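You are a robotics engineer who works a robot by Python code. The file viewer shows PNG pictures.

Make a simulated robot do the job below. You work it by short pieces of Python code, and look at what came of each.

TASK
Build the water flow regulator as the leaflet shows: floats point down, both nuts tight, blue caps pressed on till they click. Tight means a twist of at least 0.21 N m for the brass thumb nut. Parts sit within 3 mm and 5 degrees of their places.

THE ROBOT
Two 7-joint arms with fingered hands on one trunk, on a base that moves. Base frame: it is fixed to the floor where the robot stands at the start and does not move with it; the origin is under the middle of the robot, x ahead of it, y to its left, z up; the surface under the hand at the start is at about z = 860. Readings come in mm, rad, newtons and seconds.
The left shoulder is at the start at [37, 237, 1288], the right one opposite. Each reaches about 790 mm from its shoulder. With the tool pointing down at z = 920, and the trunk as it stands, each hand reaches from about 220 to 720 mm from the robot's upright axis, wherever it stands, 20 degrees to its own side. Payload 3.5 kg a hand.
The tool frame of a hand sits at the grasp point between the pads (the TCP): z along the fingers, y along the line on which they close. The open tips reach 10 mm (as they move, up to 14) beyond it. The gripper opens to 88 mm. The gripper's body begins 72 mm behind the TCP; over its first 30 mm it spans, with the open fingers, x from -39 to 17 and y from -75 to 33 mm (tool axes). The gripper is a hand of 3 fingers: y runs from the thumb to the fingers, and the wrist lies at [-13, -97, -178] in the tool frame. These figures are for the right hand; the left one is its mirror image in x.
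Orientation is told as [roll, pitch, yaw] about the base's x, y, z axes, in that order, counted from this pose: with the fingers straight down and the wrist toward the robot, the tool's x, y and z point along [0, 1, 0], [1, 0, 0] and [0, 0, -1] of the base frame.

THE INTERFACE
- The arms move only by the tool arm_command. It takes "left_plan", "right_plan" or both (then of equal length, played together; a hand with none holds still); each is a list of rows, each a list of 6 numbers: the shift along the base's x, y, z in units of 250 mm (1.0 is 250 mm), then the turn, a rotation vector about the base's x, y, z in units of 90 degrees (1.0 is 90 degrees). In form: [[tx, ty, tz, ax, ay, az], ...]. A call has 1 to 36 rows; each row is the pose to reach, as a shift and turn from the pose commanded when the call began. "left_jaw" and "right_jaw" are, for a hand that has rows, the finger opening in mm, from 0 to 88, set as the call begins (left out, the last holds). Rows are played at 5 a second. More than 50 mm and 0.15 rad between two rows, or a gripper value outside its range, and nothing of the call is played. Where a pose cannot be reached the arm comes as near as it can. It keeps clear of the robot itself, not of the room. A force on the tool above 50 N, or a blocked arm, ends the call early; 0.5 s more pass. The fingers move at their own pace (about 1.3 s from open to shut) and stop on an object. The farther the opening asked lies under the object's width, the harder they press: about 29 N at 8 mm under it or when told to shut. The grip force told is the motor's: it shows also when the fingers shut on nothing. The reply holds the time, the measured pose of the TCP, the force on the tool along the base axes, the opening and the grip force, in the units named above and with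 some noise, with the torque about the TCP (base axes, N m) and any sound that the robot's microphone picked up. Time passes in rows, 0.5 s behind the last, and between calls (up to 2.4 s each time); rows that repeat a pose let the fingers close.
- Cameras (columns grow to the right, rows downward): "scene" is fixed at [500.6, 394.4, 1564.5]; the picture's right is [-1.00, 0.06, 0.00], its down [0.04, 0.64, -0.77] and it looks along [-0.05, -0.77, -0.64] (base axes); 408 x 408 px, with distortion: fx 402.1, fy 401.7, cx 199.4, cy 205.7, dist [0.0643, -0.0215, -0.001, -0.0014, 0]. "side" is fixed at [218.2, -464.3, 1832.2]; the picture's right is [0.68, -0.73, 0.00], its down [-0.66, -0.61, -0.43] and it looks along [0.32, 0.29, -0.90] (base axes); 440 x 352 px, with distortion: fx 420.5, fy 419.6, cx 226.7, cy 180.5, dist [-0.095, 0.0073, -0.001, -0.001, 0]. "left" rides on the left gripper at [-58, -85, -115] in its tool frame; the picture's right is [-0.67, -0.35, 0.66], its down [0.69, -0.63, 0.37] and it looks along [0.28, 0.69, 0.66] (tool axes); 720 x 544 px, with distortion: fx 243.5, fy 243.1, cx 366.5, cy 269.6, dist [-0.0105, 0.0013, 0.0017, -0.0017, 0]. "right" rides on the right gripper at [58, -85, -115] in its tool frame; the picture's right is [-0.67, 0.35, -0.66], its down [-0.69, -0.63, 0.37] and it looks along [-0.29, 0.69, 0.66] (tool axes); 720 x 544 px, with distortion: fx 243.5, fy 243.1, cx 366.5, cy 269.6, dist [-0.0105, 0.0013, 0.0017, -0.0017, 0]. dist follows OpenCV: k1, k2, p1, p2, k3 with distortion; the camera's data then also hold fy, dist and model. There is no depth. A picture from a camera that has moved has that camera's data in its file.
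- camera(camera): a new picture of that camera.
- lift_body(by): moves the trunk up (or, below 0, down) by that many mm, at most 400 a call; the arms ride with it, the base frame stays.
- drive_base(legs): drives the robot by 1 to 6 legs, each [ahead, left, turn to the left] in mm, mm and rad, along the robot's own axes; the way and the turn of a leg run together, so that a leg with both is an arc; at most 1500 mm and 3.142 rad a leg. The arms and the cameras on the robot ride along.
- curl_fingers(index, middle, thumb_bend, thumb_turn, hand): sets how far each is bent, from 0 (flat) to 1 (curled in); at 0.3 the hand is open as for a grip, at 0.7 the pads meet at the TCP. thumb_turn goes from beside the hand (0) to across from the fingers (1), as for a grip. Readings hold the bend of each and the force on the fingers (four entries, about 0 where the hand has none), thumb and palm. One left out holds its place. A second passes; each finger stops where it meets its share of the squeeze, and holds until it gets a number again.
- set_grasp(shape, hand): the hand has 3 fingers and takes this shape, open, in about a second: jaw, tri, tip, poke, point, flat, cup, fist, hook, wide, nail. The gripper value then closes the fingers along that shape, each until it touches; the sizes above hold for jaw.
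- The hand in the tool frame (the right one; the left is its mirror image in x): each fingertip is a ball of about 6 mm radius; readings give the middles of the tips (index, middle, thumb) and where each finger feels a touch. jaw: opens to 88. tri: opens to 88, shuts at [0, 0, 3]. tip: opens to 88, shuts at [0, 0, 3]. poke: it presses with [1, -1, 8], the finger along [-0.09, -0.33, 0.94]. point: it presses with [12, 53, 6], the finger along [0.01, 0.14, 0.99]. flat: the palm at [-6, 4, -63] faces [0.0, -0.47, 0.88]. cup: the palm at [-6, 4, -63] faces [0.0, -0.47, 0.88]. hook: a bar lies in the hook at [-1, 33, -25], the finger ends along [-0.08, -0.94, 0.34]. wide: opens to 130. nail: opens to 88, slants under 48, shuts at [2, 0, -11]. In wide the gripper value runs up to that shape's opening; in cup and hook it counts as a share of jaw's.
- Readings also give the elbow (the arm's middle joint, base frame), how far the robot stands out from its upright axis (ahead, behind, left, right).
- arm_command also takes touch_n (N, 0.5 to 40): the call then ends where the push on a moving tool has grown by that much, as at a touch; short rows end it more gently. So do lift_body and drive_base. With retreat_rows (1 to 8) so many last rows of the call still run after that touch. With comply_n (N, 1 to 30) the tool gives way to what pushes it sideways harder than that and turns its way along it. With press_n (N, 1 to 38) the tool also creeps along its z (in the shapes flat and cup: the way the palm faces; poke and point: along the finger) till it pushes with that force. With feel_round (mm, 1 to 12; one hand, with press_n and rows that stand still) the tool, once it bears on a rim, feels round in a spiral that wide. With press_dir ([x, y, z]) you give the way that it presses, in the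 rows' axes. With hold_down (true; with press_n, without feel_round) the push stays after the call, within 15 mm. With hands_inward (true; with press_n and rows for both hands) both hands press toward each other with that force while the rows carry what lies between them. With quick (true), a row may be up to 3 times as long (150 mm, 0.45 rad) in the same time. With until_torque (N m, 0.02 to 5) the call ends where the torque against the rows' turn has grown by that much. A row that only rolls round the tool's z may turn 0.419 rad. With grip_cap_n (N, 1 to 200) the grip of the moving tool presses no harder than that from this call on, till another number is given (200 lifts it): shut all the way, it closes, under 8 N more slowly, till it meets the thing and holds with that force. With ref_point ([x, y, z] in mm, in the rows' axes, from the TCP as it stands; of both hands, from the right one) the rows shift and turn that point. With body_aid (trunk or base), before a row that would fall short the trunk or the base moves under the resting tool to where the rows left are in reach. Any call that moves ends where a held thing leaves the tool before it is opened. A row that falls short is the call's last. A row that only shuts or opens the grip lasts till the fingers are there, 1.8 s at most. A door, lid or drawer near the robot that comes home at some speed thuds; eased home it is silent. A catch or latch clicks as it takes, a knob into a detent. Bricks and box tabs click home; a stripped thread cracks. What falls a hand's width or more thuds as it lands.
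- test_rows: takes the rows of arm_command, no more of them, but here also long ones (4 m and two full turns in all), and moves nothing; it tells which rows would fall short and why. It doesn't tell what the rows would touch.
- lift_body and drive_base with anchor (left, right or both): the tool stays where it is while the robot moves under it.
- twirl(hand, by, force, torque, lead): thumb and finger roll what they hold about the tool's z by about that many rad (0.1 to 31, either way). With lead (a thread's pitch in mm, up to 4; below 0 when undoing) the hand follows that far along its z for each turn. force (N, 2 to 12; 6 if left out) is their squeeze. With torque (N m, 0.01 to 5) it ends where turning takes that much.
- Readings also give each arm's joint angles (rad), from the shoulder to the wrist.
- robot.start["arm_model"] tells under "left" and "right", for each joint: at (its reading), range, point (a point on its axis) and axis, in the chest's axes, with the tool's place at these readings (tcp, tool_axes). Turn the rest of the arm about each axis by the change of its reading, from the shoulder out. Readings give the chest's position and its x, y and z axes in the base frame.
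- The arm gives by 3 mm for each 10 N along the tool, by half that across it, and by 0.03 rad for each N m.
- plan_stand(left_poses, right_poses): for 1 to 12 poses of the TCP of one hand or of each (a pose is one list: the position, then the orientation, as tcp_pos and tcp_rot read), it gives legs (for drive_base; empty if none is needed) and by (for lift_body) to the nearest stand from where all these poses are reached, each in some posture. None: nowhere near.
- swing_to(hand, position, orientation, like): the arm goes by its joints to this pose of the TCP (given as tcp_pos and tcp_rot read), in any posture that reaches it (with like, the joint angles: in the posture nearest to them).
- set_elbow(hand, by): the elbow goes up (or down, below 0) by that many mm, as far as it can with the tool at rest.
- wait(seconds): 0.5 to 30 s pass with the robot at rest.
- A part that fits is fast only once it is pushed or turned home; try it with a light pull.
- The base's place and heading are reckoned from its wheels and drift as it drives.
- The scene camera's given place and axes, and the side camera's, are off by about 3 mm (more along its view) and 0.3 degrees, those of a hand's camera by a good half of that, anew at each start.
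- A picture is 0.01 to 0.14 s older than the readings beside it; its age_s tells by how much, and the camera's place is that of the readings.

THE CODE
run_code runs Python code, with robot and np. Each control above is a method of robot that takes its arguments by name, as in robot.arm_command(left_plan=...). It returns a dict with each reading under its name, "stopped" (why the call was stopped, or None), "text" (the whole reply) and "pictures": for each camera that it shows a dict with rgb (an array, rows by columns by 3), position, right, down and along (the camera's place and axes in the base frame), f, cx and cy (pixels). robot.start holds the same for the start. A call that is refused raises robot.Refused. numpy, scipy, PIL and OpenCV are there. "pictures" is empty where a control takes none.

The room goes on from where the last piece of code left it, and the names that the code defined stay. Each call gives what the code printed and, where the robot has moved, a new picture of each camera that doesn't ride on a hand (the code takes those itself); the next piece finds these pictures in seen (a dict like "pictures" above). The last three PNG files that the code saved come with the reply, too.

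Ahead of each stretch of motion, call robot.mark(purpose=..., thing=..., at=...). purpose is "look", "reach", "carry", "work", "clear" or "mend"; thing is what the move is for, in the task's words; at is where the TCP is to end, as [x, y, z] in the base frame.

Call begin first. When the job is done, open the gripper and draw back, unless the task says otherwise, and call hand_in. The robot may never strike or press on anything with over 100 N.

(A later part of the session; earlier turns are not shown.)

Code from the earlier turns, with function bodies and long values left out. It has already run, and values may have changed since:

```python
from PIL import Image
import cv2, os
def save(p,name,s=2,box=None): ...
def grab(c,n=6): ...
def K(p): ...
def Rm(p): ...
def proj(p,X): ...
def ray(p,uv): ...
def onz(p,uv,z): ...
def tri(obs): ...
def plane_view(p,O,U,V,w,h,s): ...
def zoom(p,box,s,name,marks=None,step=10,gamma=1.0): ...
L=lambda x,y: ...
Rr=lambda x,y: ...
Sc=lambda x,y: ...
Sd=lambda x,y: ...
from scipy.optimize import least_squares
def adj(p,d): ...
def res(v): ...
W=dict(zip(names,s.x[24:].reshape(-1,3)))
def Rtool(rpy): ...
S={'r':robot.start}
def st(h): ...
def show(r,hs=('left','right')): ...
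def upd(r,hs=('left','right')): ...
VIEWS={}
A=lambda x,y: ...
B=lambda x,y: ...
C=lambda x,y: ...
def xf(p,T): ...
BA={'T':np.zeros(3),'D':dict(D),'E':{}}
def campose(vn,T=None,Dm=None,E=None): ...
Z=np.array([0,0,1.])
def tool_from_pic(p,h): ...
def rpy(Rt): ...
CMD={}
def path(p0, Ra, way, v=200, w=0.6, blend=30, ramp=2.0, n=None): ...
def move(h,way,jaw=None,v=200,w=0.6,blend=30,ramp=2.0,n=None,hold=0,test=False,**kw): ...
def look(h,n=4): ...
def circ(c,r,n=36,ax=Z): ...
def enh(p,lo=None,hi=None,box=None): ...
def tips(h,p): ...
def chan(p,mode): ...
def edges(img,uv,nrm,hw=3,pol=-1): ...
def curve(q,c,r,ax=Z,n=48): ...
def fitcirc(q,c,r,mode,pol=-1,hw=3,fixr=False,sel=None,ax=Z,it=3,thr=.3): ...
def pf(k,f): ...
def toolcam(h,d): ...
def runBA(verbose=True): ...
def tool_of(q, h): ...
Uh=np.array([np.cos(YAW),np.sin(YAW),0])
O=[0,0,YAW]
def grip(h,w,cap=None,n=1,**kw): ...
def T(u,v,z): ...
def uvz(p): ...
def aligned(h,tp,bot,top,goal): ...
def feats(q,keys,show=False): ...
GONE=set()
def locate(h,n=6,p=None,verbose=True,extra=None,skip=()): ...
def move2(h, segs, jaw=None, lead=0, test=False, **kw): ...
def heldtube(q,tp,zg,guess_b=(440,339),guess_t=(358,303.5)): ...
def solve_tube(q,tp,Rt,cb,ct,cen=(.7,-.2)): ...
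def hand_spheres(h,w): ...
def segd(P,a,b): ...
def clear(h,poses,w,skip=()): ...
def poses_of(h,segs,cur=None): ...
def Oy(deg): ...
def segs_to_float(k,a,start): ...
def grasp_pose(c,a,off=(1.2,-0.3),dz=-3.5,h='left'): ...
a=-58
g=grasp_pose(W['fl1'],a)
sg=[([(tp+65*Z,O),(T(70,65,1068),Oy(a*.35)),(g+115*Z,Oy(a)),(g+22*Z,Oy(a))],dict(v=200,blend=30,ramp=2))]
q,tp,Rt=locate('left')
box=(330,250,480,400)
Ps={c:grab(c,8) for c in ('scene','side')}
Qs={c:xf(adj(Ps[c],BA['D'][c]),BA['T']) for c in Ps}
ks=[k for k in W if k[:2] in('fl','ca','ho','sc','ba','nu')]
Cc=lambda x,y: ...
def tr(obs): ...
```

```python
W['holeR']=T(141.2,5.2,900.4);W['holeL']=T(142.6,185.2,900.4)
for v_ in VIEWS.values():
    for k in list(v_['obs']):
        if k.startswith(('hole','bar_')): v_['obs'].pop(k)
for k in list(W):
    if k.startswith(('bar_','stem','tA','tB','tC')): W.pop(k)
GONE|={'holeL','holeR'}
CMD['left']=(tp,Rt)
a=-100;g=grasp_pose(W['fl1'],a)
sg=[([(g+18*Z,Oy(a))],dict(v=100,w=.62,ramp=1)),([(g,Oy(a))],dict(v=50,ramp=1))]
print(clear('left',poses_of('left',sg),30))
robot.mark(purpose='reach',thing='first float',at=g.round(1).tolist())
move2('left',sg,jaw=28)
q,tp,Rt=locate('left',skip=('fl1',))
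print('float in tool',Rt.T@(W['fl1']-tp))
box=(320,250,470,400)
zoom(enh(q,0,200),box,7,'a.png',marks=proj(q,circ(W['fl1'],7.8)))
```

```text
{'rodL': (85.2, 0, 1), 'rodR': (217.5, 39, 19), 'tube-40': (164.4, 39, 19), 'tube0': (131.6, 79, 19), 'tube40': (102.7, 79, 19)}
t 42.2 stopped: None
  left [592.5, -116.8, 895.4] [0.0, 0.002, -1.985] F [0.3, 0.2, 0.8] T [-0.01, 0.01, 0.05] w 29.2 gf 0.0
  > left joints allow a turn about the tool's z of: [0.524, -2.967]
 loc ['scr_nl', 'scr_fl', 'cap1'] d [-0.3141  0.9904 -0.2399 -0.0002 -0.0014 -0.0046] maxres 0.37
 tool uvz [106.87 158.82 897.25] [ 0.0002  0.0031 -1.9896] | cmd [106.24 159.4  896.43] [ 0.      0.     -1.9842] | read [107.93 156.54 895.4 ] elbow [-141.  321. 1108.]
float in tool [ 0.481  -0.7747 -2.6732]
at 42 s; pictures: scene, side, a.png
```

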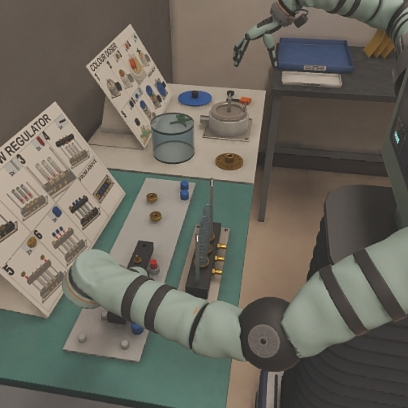

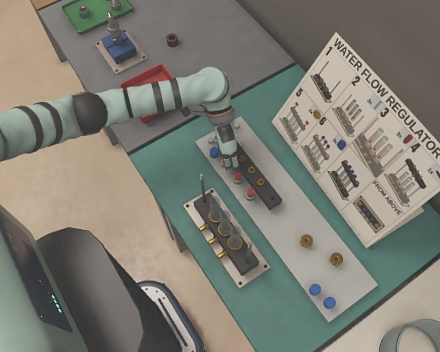

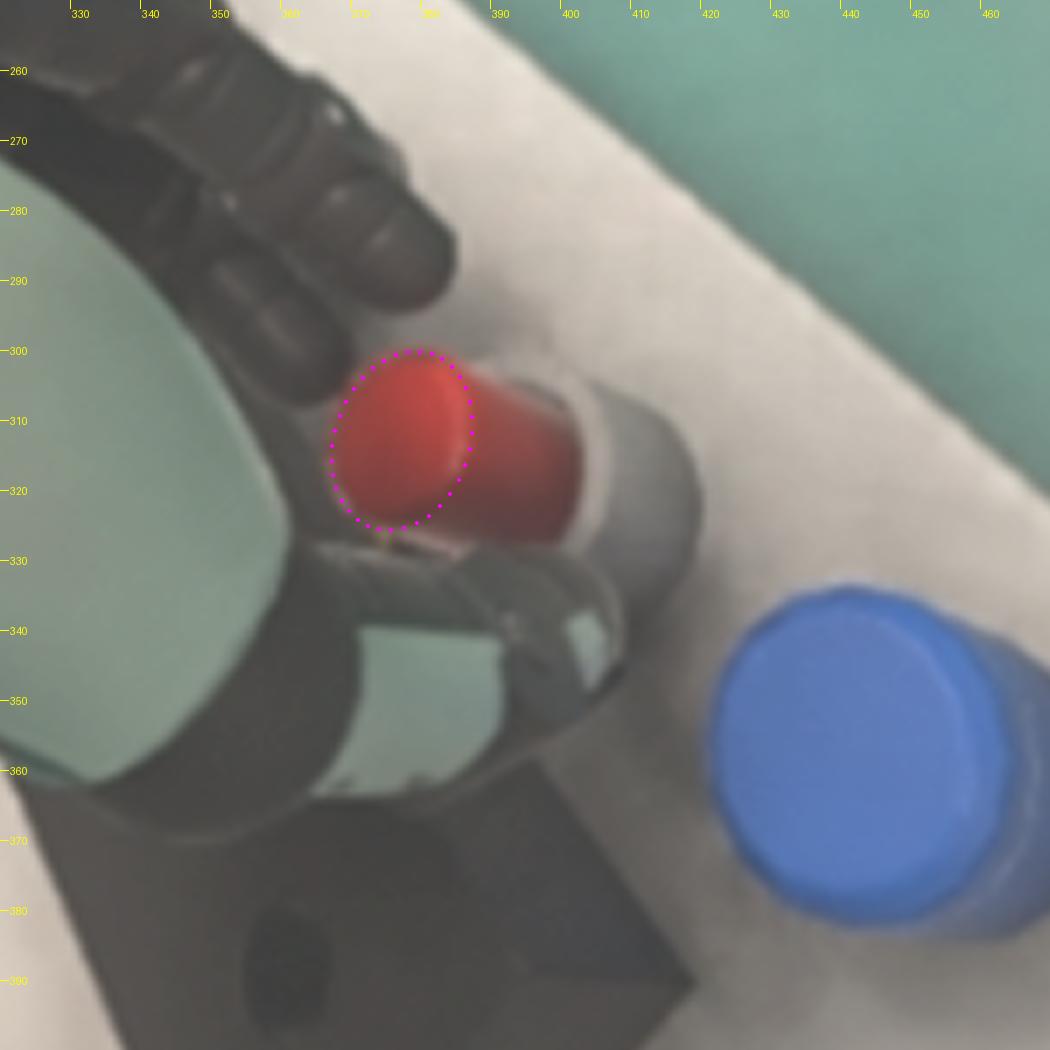

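```python
grip('left',2,cap=8)
GONE.add('fl1')
q,tp,Rt=locate('left')
zoom(enh(q,0,200),box,7,'a.png',marks=proj(q,circ(W['fl1'],7.8)))
```

```text
t 43.9 stopped: None
  left [592.5, -116.6, 895.6] [0.0, 0.002, -1.984] F [0.8, -1.0, -0.3] T [0.01, -0.01, -0.02] w 12.8 gf 6.6
  > left joints allow a turn about the tool's z of: [0.524, -2.967]
  tips [[-4.8, 10.1, 2.7], [9.4, 9.5, 3.5], [0.2, -13.9, 2.9]] [3.9, 1.0, 0.0, 0.0, 4.4, 0.0]
 loc ['scr_nl', 'scr_fl', 'scr_fr', 'cap1'] d [-0.2544  1.0404 -0.2914  0.0003 -0.0008 -0.0026] maxres 0.57
 tool uvz [106.87 159.08 897.41] [ 0.0001  0.0031 -1.987 ] | cmd [106.24 159.4  896.43] [ 0.      0.     -1.9842] | read [107.88 156.73 895.6 ] elbow [-141.  321. 1108.]
at 44 s; pictures: scene, side, a.png
```

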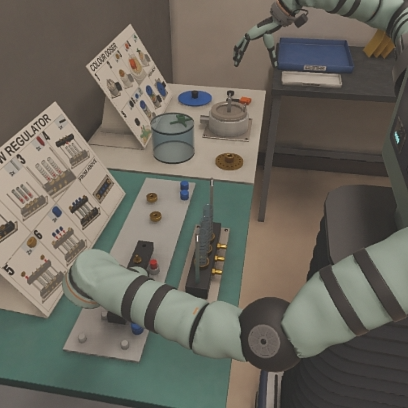

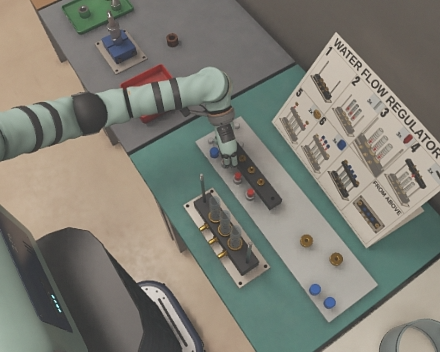

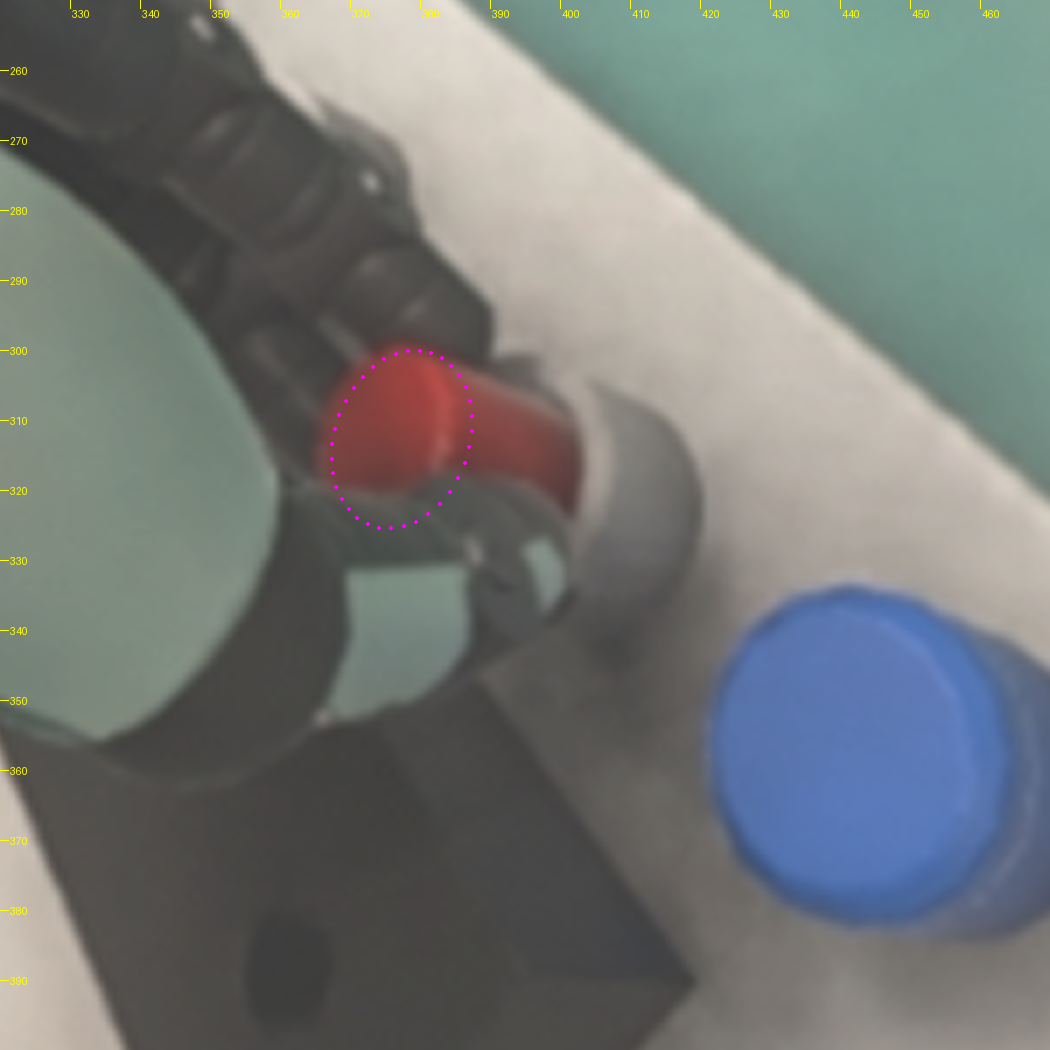

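```python
def segs_to_tube(v,a):
    p0=CMD['left'][0];Rt=Rtool(Oy(a));tg=T(0,v,1039)-Rt@np.array([.9,-.6,0]);u0=uvz(p0)
    return [([(p0+75*Z,Oy(-100)),(T(88,u0[1]*.6+v*.4,1050),Oy(-100+(a+100)*.4)),(T(22,v+5,1062),Oy(a-4)),(tg+6*Z,Oy(a))],dict(v=200,w=.65,blend=30,ramp=2)),([(tg,Oy(a))],dict(v=60,ramp=.5,n=1))]
sg=segs_to_tube(-40,-40)
print(clear('left',poses_of('left',sg),14))
robot.mark(purpose='carry',thing='first float',at=T(0,-40,1015).round(1).tolist())
move2('left',sg)
q,tp,Rt=locate('left')
box=(340,260,470,380)
zoom(enh(q,0,220),box,9,'a.png',marks=proj(q,circ(T(0,-40,1002),12)))
zoom(q,(200,100,720,544),2.5,'b.png',step=50)
```

```text
{'rodL': (54.9, 26, 11), 'rodR': (24.5, 79, 15), 'tube-40': (23.8, 79, 8), 'tube0': (34.0, 79, 8), 'tube40': (55.0, 29, 8)}
t 47.0 stopped: None
  left [441.3, -283.7, 1038.5] [0.003, -0.002, -0.941] F [-0.5, -0.4, 0.7] T [-0.03, -0.02, 0.02] w 11.2 gf 8.2
  > left joints allow a turn about the tool's z of: [2.618, -0.873]
 loc ['scr_nr', 'fl2', 'fl3', 'cap2', 'cap3'] d [ 0.285   0.4872 -0.1355  0.0005 -0.0005 -0.0008] maxres 0.20
 tool uvz [  -0.49  -41.02 1039.36] [ 0.0035  0.0008 -0.9404] | cmd [  -0.12  -41.08 1039.  ] [ 0.     0.    -0.937] | read [   0.51  -41.4  1038.5 ] elbow [-132.  288. 1105.]
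at 47 s; pictures: scene, side, a.png, b.png
```

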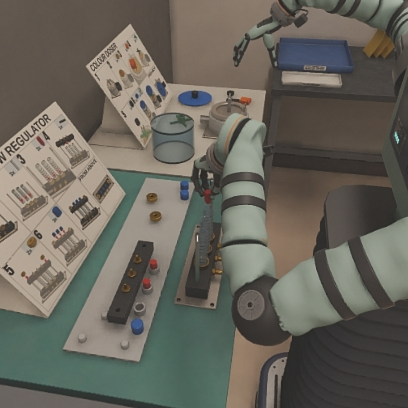

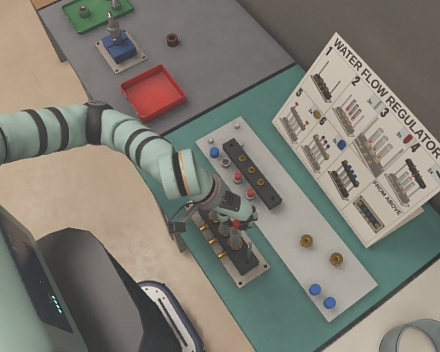

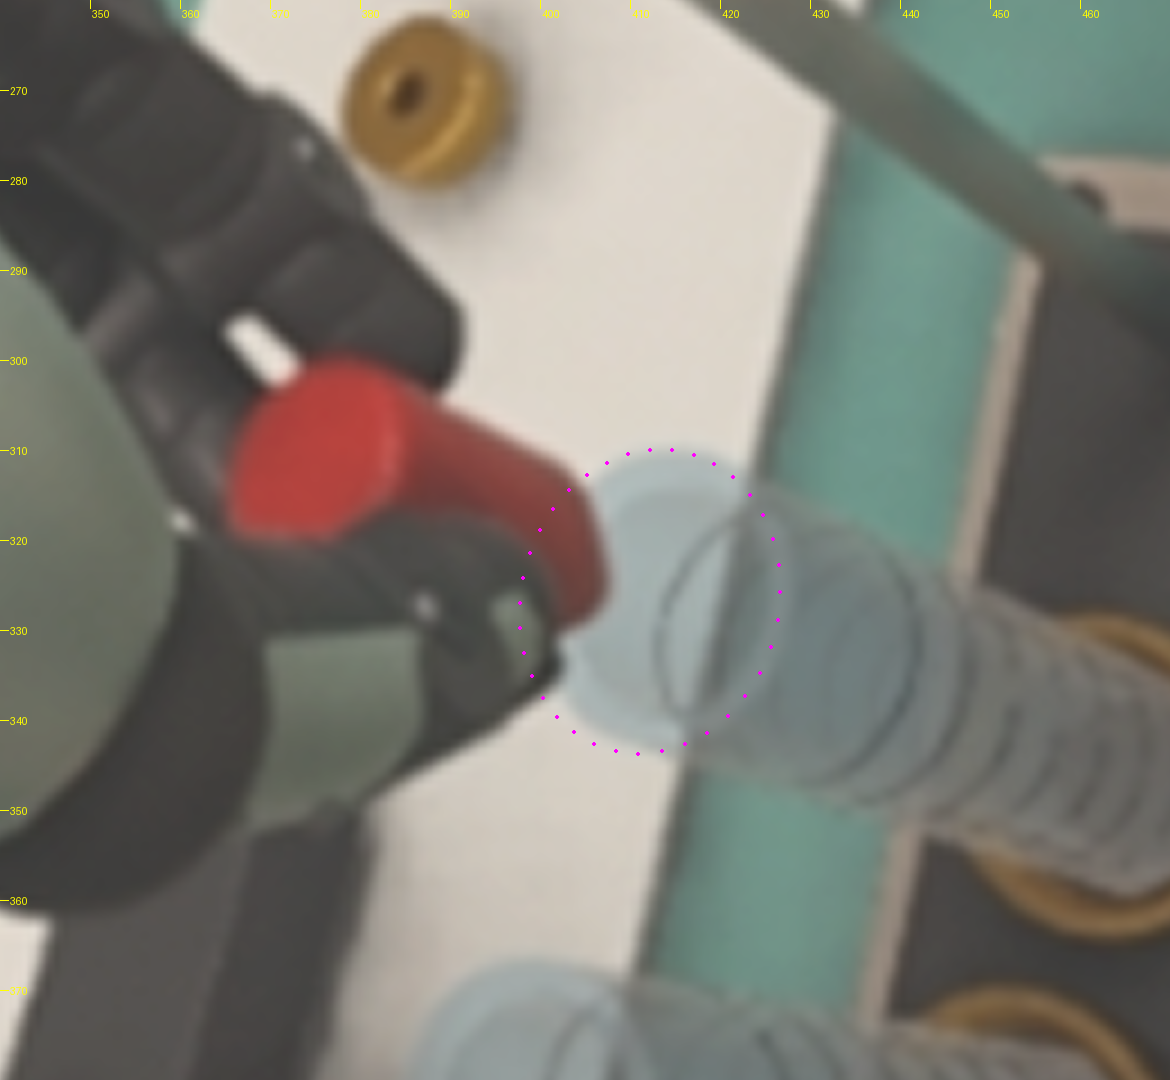

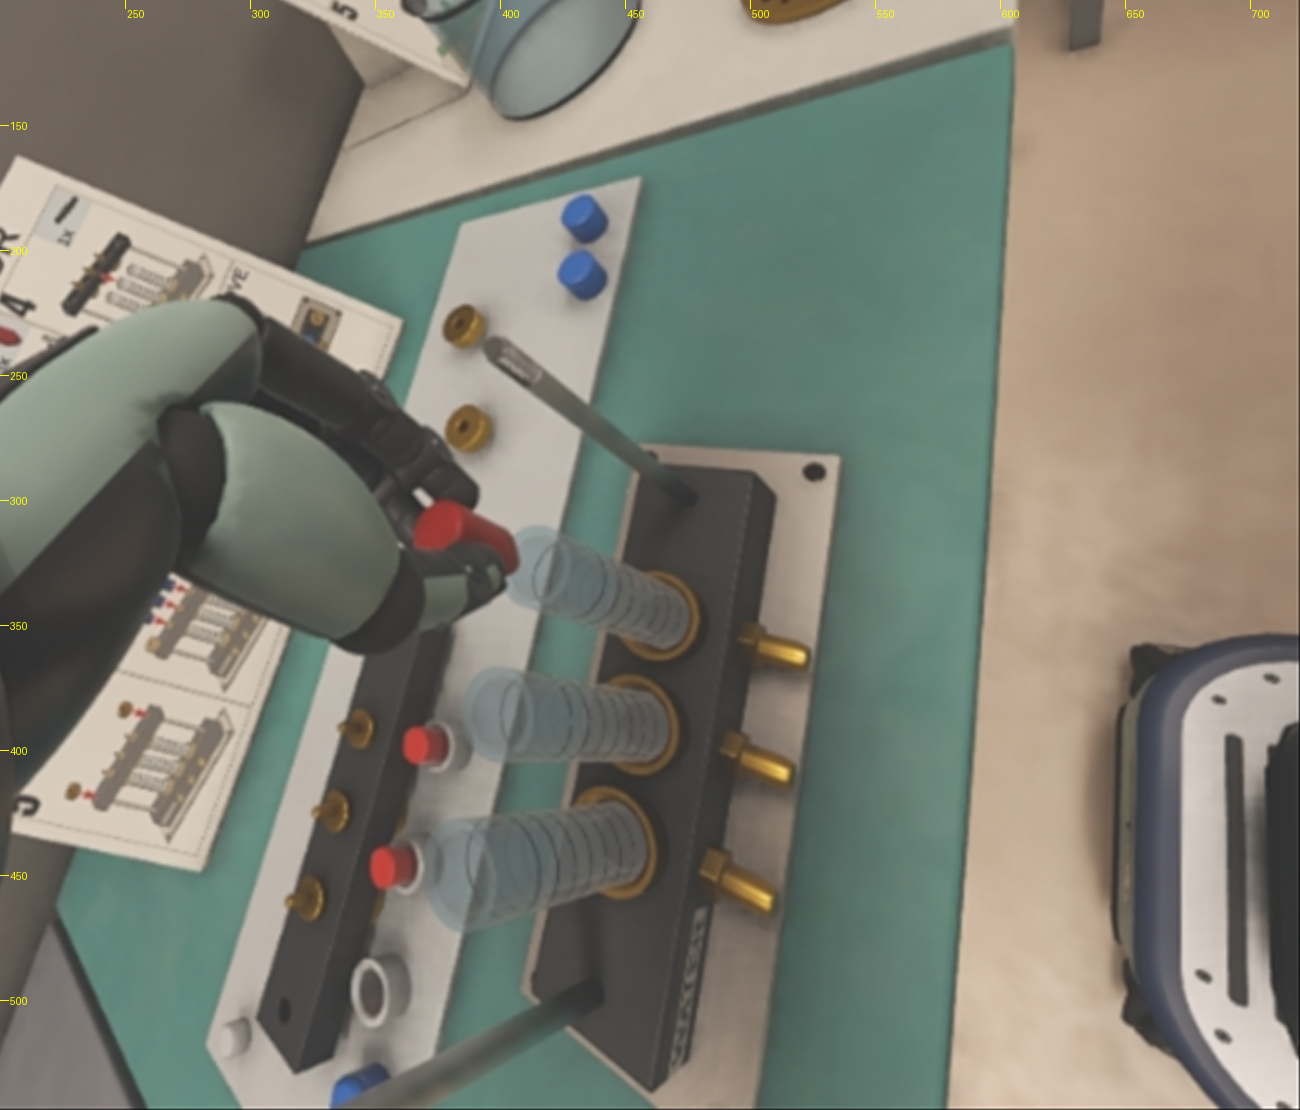

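```python
from scipy.spatial import ConvexHull
def sil(q,top,ax,prof):
    P=np.vstack([circ(top-ax*d,r,40,ax) for d,r in prof]);uv=proj(q,P);return uv[ConvexHull(uv).vertices]
def polyd(poly,pts):
    a=poly;b=np.roll(poly,-1,0);d=b-a;n=np.c_[d[:,1],-d[:,0]];n/=np.linalg.norm(n,axis=1)[:,None]+1e-9
    if ((a-poly.mean(0))*n).sum()<0:n=-n
    return ((pts[:,None]-a[None])*n[None]).sum(2).max(1)
def red_contour(q,box,thr=None):
    x0,y0,x1,y1=box;s=4
    uu,vv=np.meshgrid(x0+np.arange((x1-x0)*s)/s,y0+np.arange((y1-y0)*s)/s)
    im=cv2.remap(q['rgb'],uu.astype(np.float32),vv.astype(np.float32),cv2.INTER_CUBIC).astype(np.float32)
    m=((im[...,0]-im[...,1])/(im[...,0]+im[...,1]+1)>.11).astype(np.uint8)
    cs=cv2.findContours(m,cv2.RETR_EXTERNAL,cv2.CHAIN_APPROX_NONE)[0];c=max(cs,key=cv2.contourArea)[:,0]
    return c[::3]/s+[x0,y0]
def fit_float(q,tp,Rt,free=False,prof=None):
    pts=red_contour(q,(355,290,420,340))
    keep=~((pts[:,1]>314)&(pts[:,0]>366)&(pts[:,0]<402.5));pts=pts[keep]
    def un(x):
        ax=Rt@np.array([x[3],x[4],-1.]);ax/=np.linalg.norm(ax)
        return tp+Rt@np.array([x[0],x[1],3.])+ax*x[2],ax,[(0,x[8]),(x[5],x[8]),(x[6],x[7])]
    pri=np.array([1,-.6,6.5,0,0,23,33,3,8.]);sg_=np.array([.5,.5,2,.15,.15,3,1.5,2,.4])
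    if prof is not None: pri[5:]=prof;sg_[5:]=.05
    def f(x):
        top,ax,pr=un(x);return np.r_[polyd(sil(q,top,ax,pr),pts)/.8,(x-pri)/sg_]
    s=least_squares(f,pri,loss='soft_l1');top,ax,pr=un(s.x)
    print('float x',s.x.round(3),'top',uvz(top).round(1),'shoulder',uvz(top-ax*s.x[5]).round(1),'tip',uvz(top-ax*s.x[6]).round(1))
    return top,ax,s.x,np.vstack([pts,]),sil(q,top,ax,pr)
def mouth(q,v):
    f=fitcirc(q,T(0,v,1002),12,'blue',pol=-1,hw=3,fixr=True);print('mouth',v,uvz(f['c']).round(2),'med %.2f n %d'%(f['rms'],f['n']));return f['c']
top,ax,xx,pts,sl=fit_float(q,tp,Rt)
ms=[mouth(q,v) for v in(-40,0,40)]
zoom(enh(q,0,220),box,9,'a.png',marks=np.vstack([sl,curve(q,ms[0],12)[0],curve(q,ms[0],9.3)[0]]))
```

```text
float x [ 1.046 -0.605  7.455 -0.118 -0.008 24.124 32.969  2.957  8.323] top [  -0.9  -40.5 1043.8] shoulder [   1.1  -38.4 1019.8] tip [   1.9  -37.6 1011. ]
mouth -40 [  -2.44  -40.63 1002.  ] med 0.57 n 26
mouth 0 [  -1.32   -0.15 1002.  ] med 0.24 n 33
mouth 40 [  -1.31   39.46 1002.  ] med 0.31 n 33
at 47 s; pictures: a.png
```

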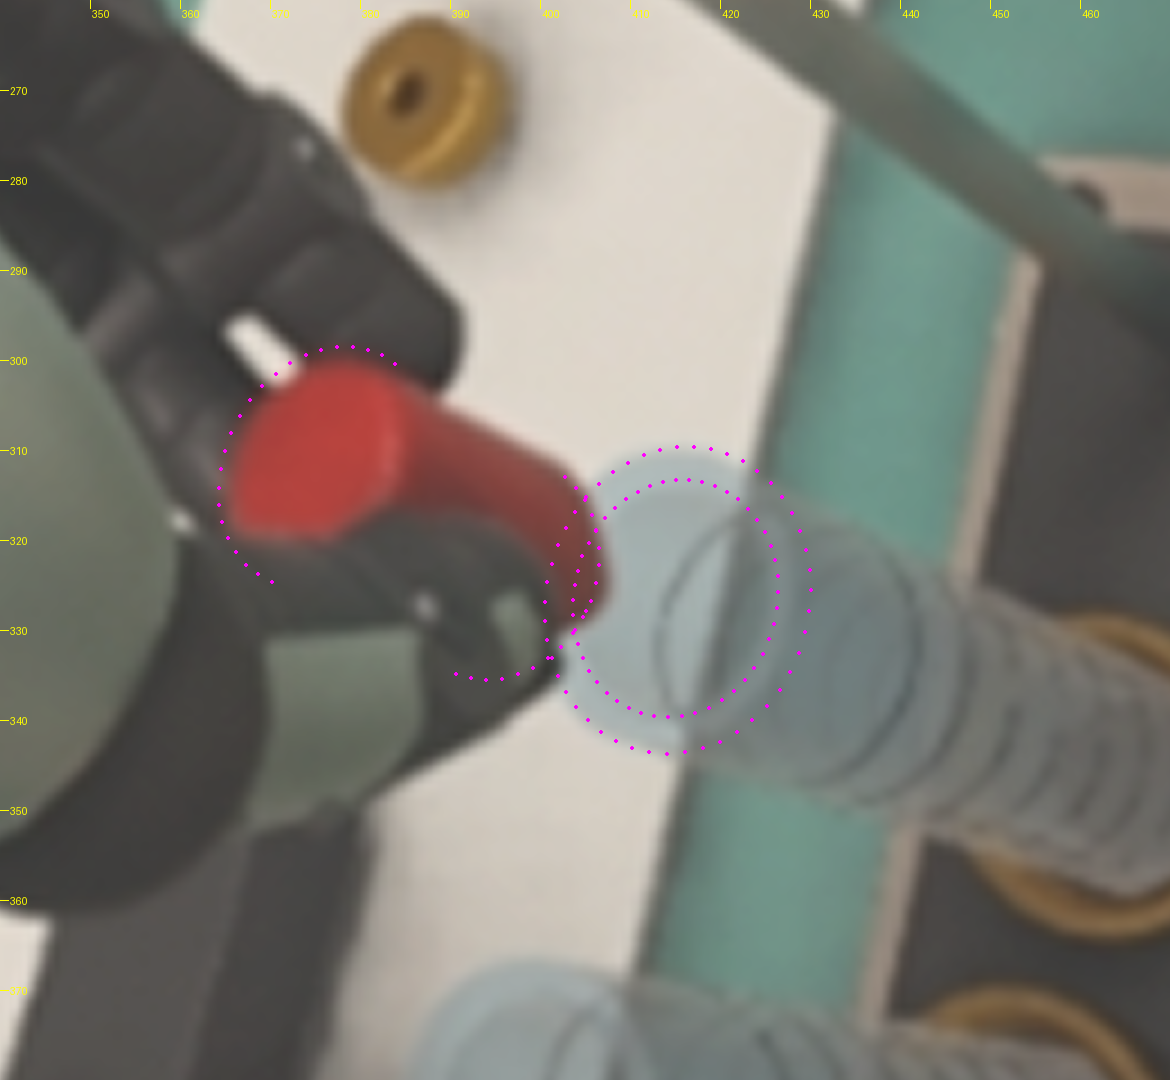

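```python
def resample(poly,step=1.5):
    P=np.vstack([poly,poly[:1]]);s=np.r_[0,np.cumsum(np.linalg.norm(np.diff(P,axis=0),axis=1))];t=np.arange(0,s[-1],step)
    uv=np.c_[np.interp(t,s,P[:,0]),np.interp(t,s,P[:,1])];d=np.roll(uv,-1,0)-np.roll(uv,1,0);nr=np.c_[d[:,1],-d[:,0]];nr/=np.linalg.norm(nr,axis=1)[:,None]
    if ((uv-uv.mean(0))*nr).sum()<0:nr=-nr
    return uv,nr
def fit_float(q,tp,Rt,prof=None):
    def un(x):
        ax=Rt@np.array([x[3],x[4],-1.]);ax/=np.linalg.norm(ax)
        return tp+Rt@np.array([x[0],x[1],3.])+ax*x[2],ax,[(0,x[8]),(x[5],x[8]),(x[6],x[7])]
    pri=np.array([1,-.6,6.5,0,0,24,33.5,3,7.9]);sg_=np.array([.6,.6,2,.1,.1,2,1.5,2,.2])
    x=pri.copy();img=chan(q,'red');imR=chan(q,'R')
    for it in range(4):
        top,ax,pr=un(x);uv,nr=resample(sil(q,top,ax,pr));e,g=edges(img,uv,nr,3.5 if it==0 else 2,-1)
        k=(g>.25*np.percentile(g,80))&~((uv[:,1]>315)&(uv[:,0]<403));pts=e[k]
        uv2,nr2=curve(q,top,x[8]-.2,ax);e2,g2=edges(imR,uv2,nr2,2.5,-1);k2=(nr2[:,0]>.5)&(uv2[:,1]<316)&(g2>0)
        def f(x):
            top,ax,pr=un(x);return np.r_[polyd(sil(q,top,ax,pr),pts)/.7,((curve(q,top,x[8]-.2,ax)[0]-e2)*nr2).sum(1)[k2]/.7,(x-pri)/sg_]
        x=least_squares(f,x,loss='soft_l1').x
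    top,ax,pr=un(x)
    print('float x',x.round(3),'top',uvz(top).round(1),'shoulder',uvz(top-ax*x[5]).round(1),'tip',uvz(top-ax*x[6]).round(1))
    return top,ax,x,np.vstack([pts,e2[k2]]),pr
top,ax,xx,pts,pr=fit_float(q,tp,Rt)
im=zoom(enh(q,0,220),box,7,None,marks=resample(sil(q,top,ax,pr))[0])
def fixedview(c,X,half,s,marks=None,n=10):
    Q=xf(adj(grab(c,n),BA['D'][c]),BA['T']);u,v=proj(Q,X)[0].astype(int)
    b=(u-half,v-half,u+half,v+half)
    return Q,zoom(enh(Q,box=b),b,s,None,marks=None if marks is None else marks(Q),step=10)
def side_by_side(ims,name):
    o=Image.new('RGB',(sum(i.width for i in ims),max(i.height for i in ims)));x=0
    for i in ims:o.paste(i,(x,0));x+=i.width
    o.save(name)
im.save('a.png')
side_by_side([fixedview(c,top-ax*20,20,18,lambda Q:resample(sil(Q,top,ax,pr),1.2)[0])[1] for c in('scene','side')],'b.png')
```

```text
float x [ 1.076 -0.413  6.894 -0.032  0.06  22.868 32.762  1.587  7.659] top [   0.1  -40.4 1043.2] shoulder [  -0.5  -38.9 1020.4] tip [  -0.7  -38.2 1010.6]
at 47 s; pictures: a.png, b.png
```

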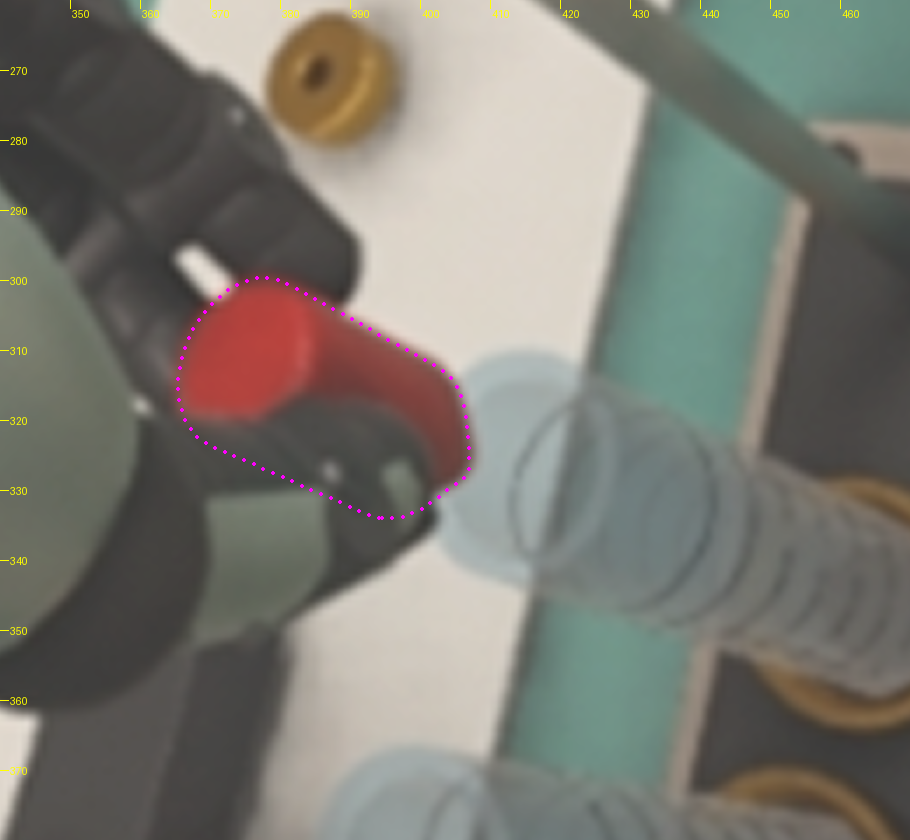

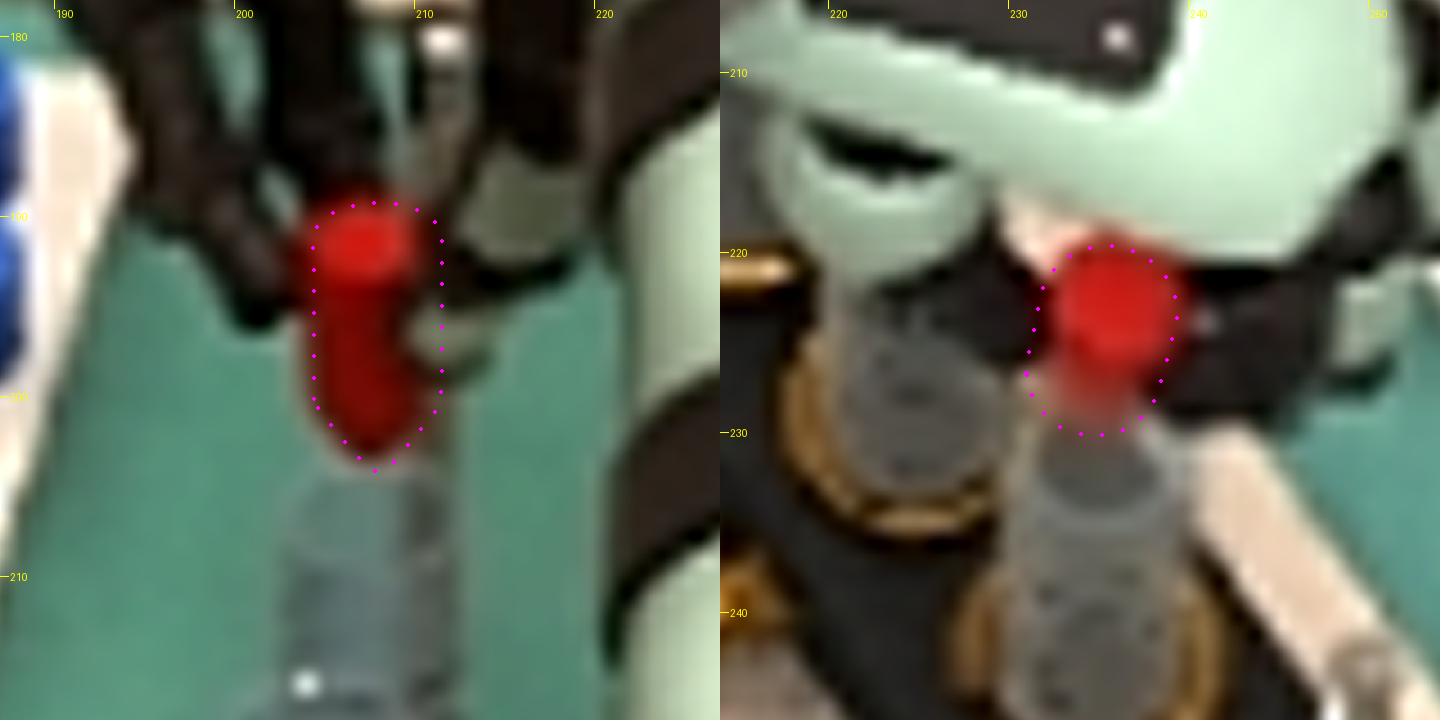

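```python
def float_in(v,top,ax,xx,tp,du=0.0):
    sh=top-ax*xx[5]+du*Uh
    p,o=aligned('left',tp,sh,sh+(-ax*-1)*20*0.8+Z*20*0.2,T(0,v-.2,sh[2]-7))
    zend=1013-(tp[2]-CMD['left'][0][2]);pe=p.copy();pe[2]=zend
    print(uvz(p),uvz(pe),o)
    return move('left',[(p,o),(pe,o)],v=25,w=.15,blend=1,ramp=.5,touch_n=2.5)
r=float_in(-40,top,ax,xx,tp,du=.7)
q,tp,Rt=locate('left')
zoom(enh(q,0,220),box,7,'a.png')
```

```text
[  -0.6983  -41.4101 1032.072 ] [  -0.6983  -41.4101 1012.6407] [-0.0289 -0.0488 -0.9363]
t 48.9 stopped: None
  left [442.0, -284.6, 1011.0] [-0.03, -0.052, -0.942] F [-0.5, -0.3, 0.1] T [0.0, 0.01, 0.01] w 11.0 gf 5.3
  > left joints allow a turn about the tool's z of: [4.887, -1.047]
 loc ['scr_nr', 'fl2', 'fl3', 'cap2', 'cap3'] d [-0.2914  0.8467 -0.3638  0.0016  0.0005  0.    ] maxres 0.11
 tool uvz [  -0.54  -41.14 1012.5 ] [-0.0285 -0.0494 -0.941 ] | cmd [  -0.7   -41.41 1012.64] [-0.0289 -0.0488 -0.9363] | read [   1.41  -42.11 1011.  ] elbow [-151.  299. 1085.]
at 49 s; pictures: scene, side, a.png
```

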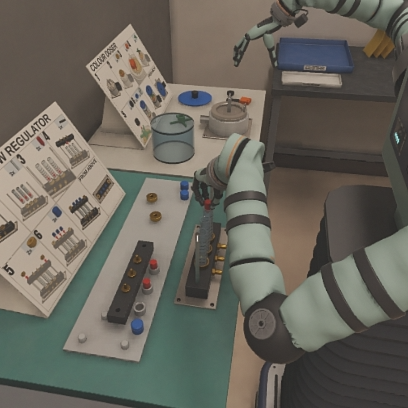

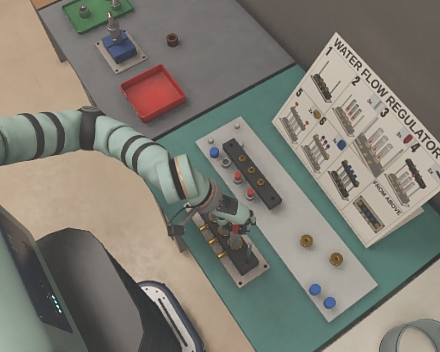

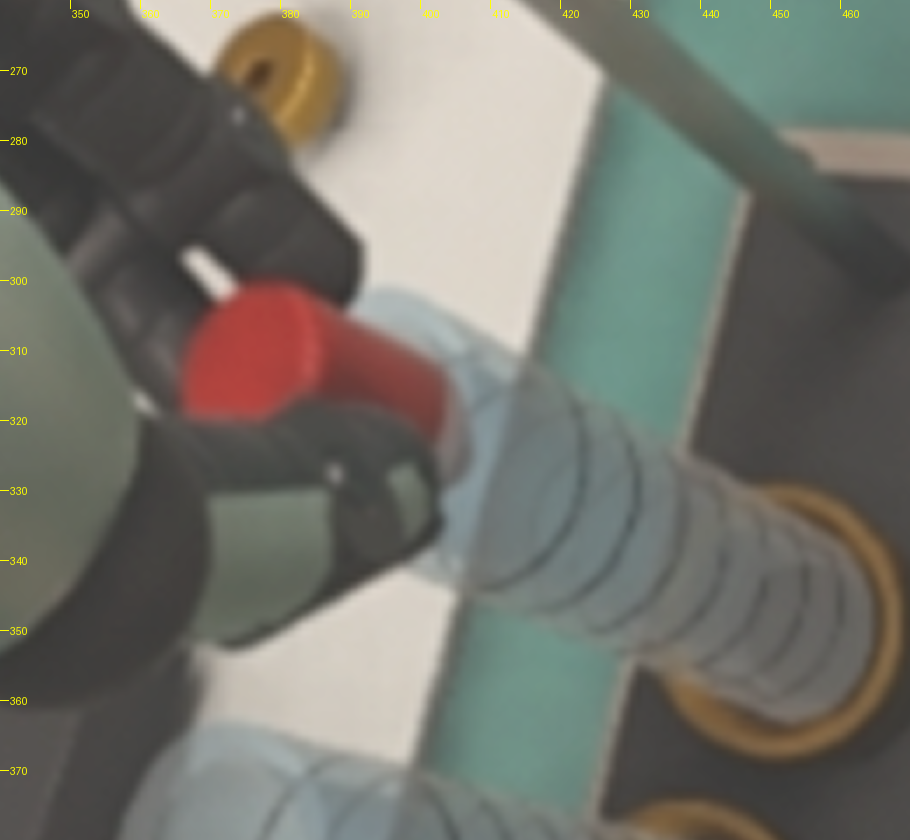

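```python
def segs_back(k,v,a0):
    p0=CMD['left'][0];g=grasp_pose(W[k],-100,off=(1.4,-.6),dz=-4);u1=uvz(g)
    return g,[([(p0+35*Z,Oy(a0)),(T(40,v+12,1058),Oy(a0+(-100-a0)*.3)),(T(100,u1[1]*.85+v*.15,1030),Oy(-95)),(g+85*Z,Oy(-100)),(g+20*Z,Oy(-100))],dict(v=200,w=.65,blend=30,ramp=2))]
CMD['left']=(tp,Rt)
g,sg=segs_back('fl2',-40,-40)
print(clear('left',poses_of('left',sg),28))
robot.mark(purpose='reach',thing='second float',at=g.round(1).tolist())
move2('left',sg,jaw=28,lead=2)
q,tp,Rt=locate('left')
zoom(q,(200,0,720,544),2.2,'b.png',step=50,marks=proj(q,np.array([W[k] for k in W if k[:2] in('fl','ca','ho','sc')])))
```

```text
{'rodL': (59.3, 19, 10), 'rodR': (19.1, 0, 17), 'tube-40': (5.9, 0, 8), 'tube0': (16.3, 0, 8), 'tube40': (50.6, 0, 9)}
t 53.3 stopped: None
  left [576.9, -169.2, 914.5] [-0.001, 0.002, -1.981] F [0.0, -0.4, -0.2] T [-0.04, 0.03, -0.01] w 27.7 gf 0.1
  > left joints allow a turn about the tool's z of: [0.524, -2.793]
 loc ['scr_nl', 'scr_fl', 'scr_fr', 'cap1'] d [-0.6339  1.8853 -1.4263 -0.0012 -0.002  -0.0025] maxres 0.44
 tool uvz [105.46 103.73 916.03] [-0.0023  0.0025 -1.9854] | cmd [105.87 104.33 915.93] [ 0.      0.     -1.9842] | read [105.17 101.94 914.5 ] elbow [-132.  305. 1109.]
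at 53 s; pictures: scene, side, b.png
```

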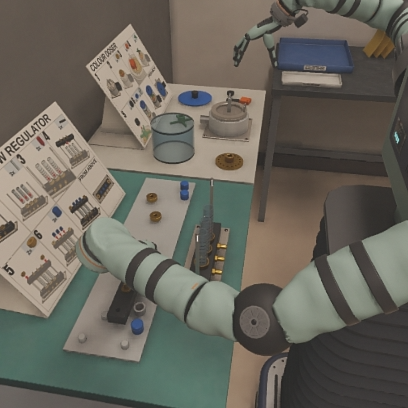

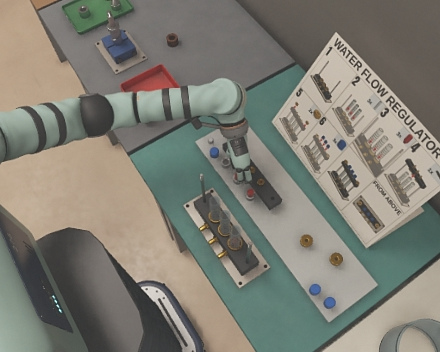

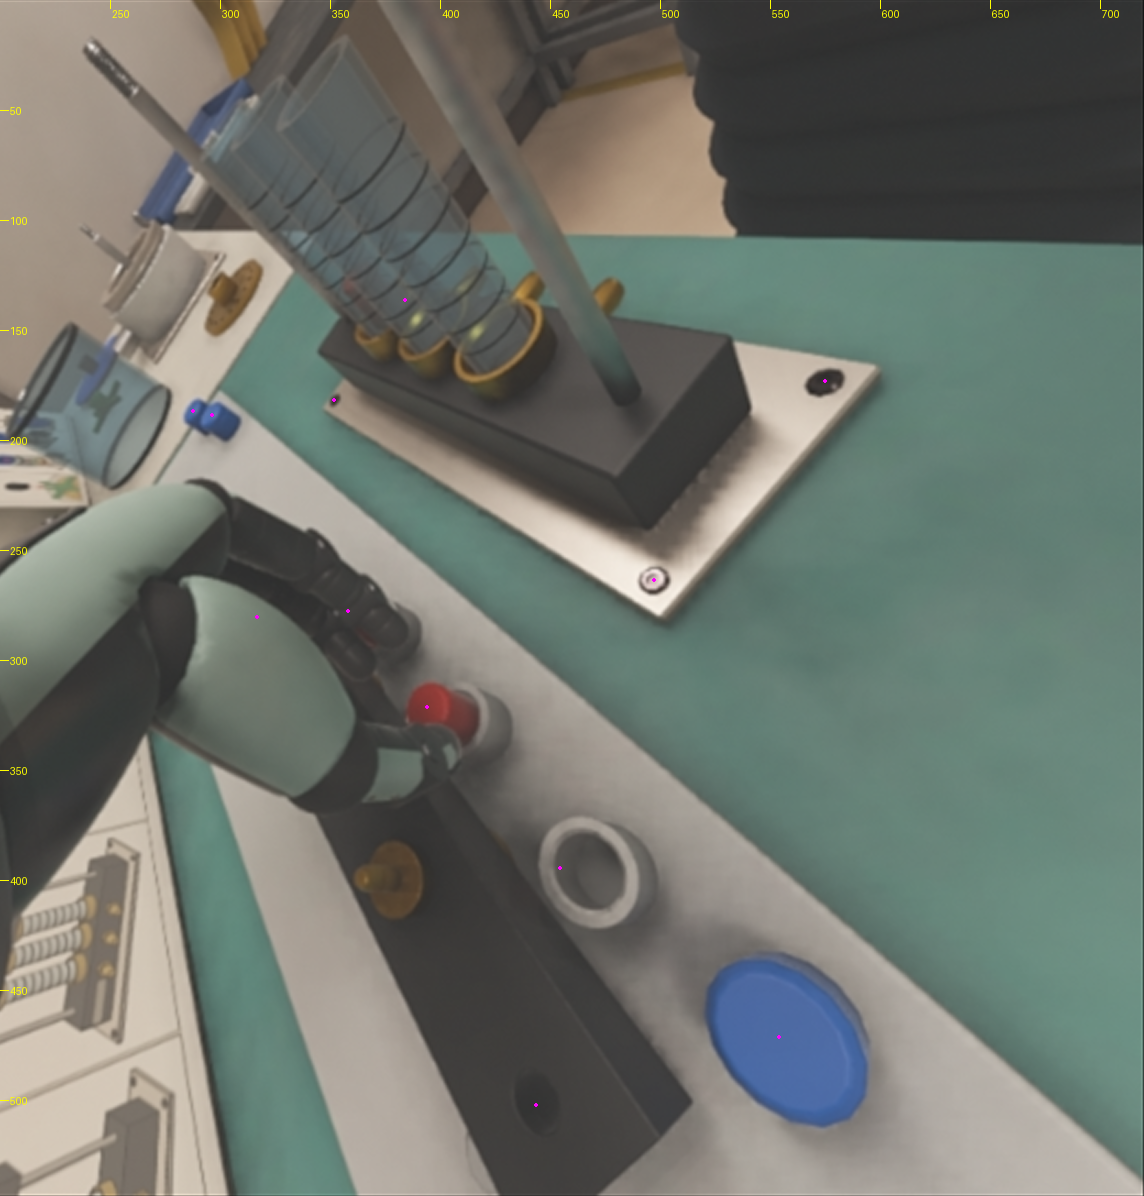

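```python
CMD['left']=(tp,Rt)
move2('left',[([(g,Oy(-100))],dict(v=60,ramp=1))])
q,tp,Rt=locate('left',skip=('fl2',));e=Rt.T@(W['fl2']-tp);print('float in tool',e)
assert abs(e[0]-1.2)<2 and abs(e[1])<2.5 and -6<e[2]<-2
r=grip('left',2,cap=8);GONE.add('fl2')
assert r['left_gripper_width']>8
sg=segs_to_tube(40,-40)
print(clear('left',poses_of('left',sg),14))
robot.mark(purpose='carry',thing='second float',at=T(0,40,1013).round(1).tolist())
move2('left',sg)
q,tp,Rt=locate('left')
top,ax,xx,pts,pr=fit_float(q,tp,Rt)
zoom(enh(q,0,220),box,7,'a.png',marks=np.vstack([resample(sil(q,top,ax,pr))[0],curve(q,T(0,40,1000.5),12)[0]]))
side_by_side([fixedview(c,top-ax*20,20,18,lambda Q:resample(sil(Q,top,ax,pr),1.2)[0])[1] for c in('scene','side')],'b.png')
```

```text
t 54.2 stopped: None
  left [577.9, -169.5, 894.0] [0.001, 0.002, -1.979] F [1.1, -0.2, 0.1] T [0.0, 0.03, 0.03] w 27.7 gf 0.0
  > left joints allow a turn about the tool's z of: [0.524, -2.618]
 loc ['scr_nl', 'scr_fr'] d [-0.0727  0.064  -0.2176 -0.0001  0.0002 -0.    ] maxres 0.05
 tool uvz [106.51 104.87 895.91] [-0.001   0.0023 -1.9819] | cmd [105.87 104.33 895.93] [ 0.      0.     -1.9842] | read [106.21 101.88 894.  ] elbow [-133.  297. 1109.]
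float in tool [ 0.8677  0.0306 -4.0115]
t 55.6 stopped: None
  left [579.0, -168.9, 893.7] [0.0, -0.007, -1.981] F [-0.5, 0.0, -0.3] T [-0.02, 0.0, 0.0] w 10.8 gf 5.8
  > left joints allow a turn about the tool's z of: [0.524, -2.618]
  tips [[-5.7, 8.8, 3.1], [9.8, 9.4, 1.5], [-0.1, -12.9, 2.0]] [3.5, 0.7, 0.0, 0.0, 4.5, 0.1]
{'rodL': (29.0, 79, 9), 'rodR': (98.8, 79, 17), 'tube-40': (59.1, 79, 13), 'tube0': (30.2, 79, 13), 'tube40': (23.8, 79, 8)}
t 58.6 stopped: None
  left [460.1, -207.9, 1038.2] [0.004, -0.002, -0.933] F [-0.6, 0.3, 0.8] T [0.02, 0.04, -0.02] w 9.1 gf 7.6
  > left joints allow a turn about the tool's z of: [2.618, -0.873]
 loc ['scr_nl', 'scr_fl', 'scr_nr', 'cap1'] d [-0.3445  0.2461 -0.0227 -0.0002 -0.0001 -0.0014] maxres 0.31
 tool uvz [  -0.15   38.82 1039.99] [ 0.0057  0.0011 -0.9332] | cmd [  -0.12   38.92 1039.  ] [ 0.     0.    -0.937] | read [   0.84   36.7  1038.2 ] elbow [-155.  362. 1115.]
float x [ 1.869 -0.612  8.473 -0.046  0.006 21.809 33.122  2.068  7.81 ] top [   0.4   40.3 1045.5] shoulder [   0.9   41.3 1023.7] tip [   1.3   41.8 1012.4]
at 59 s; pictures: scene, side, a.png, b.png
```

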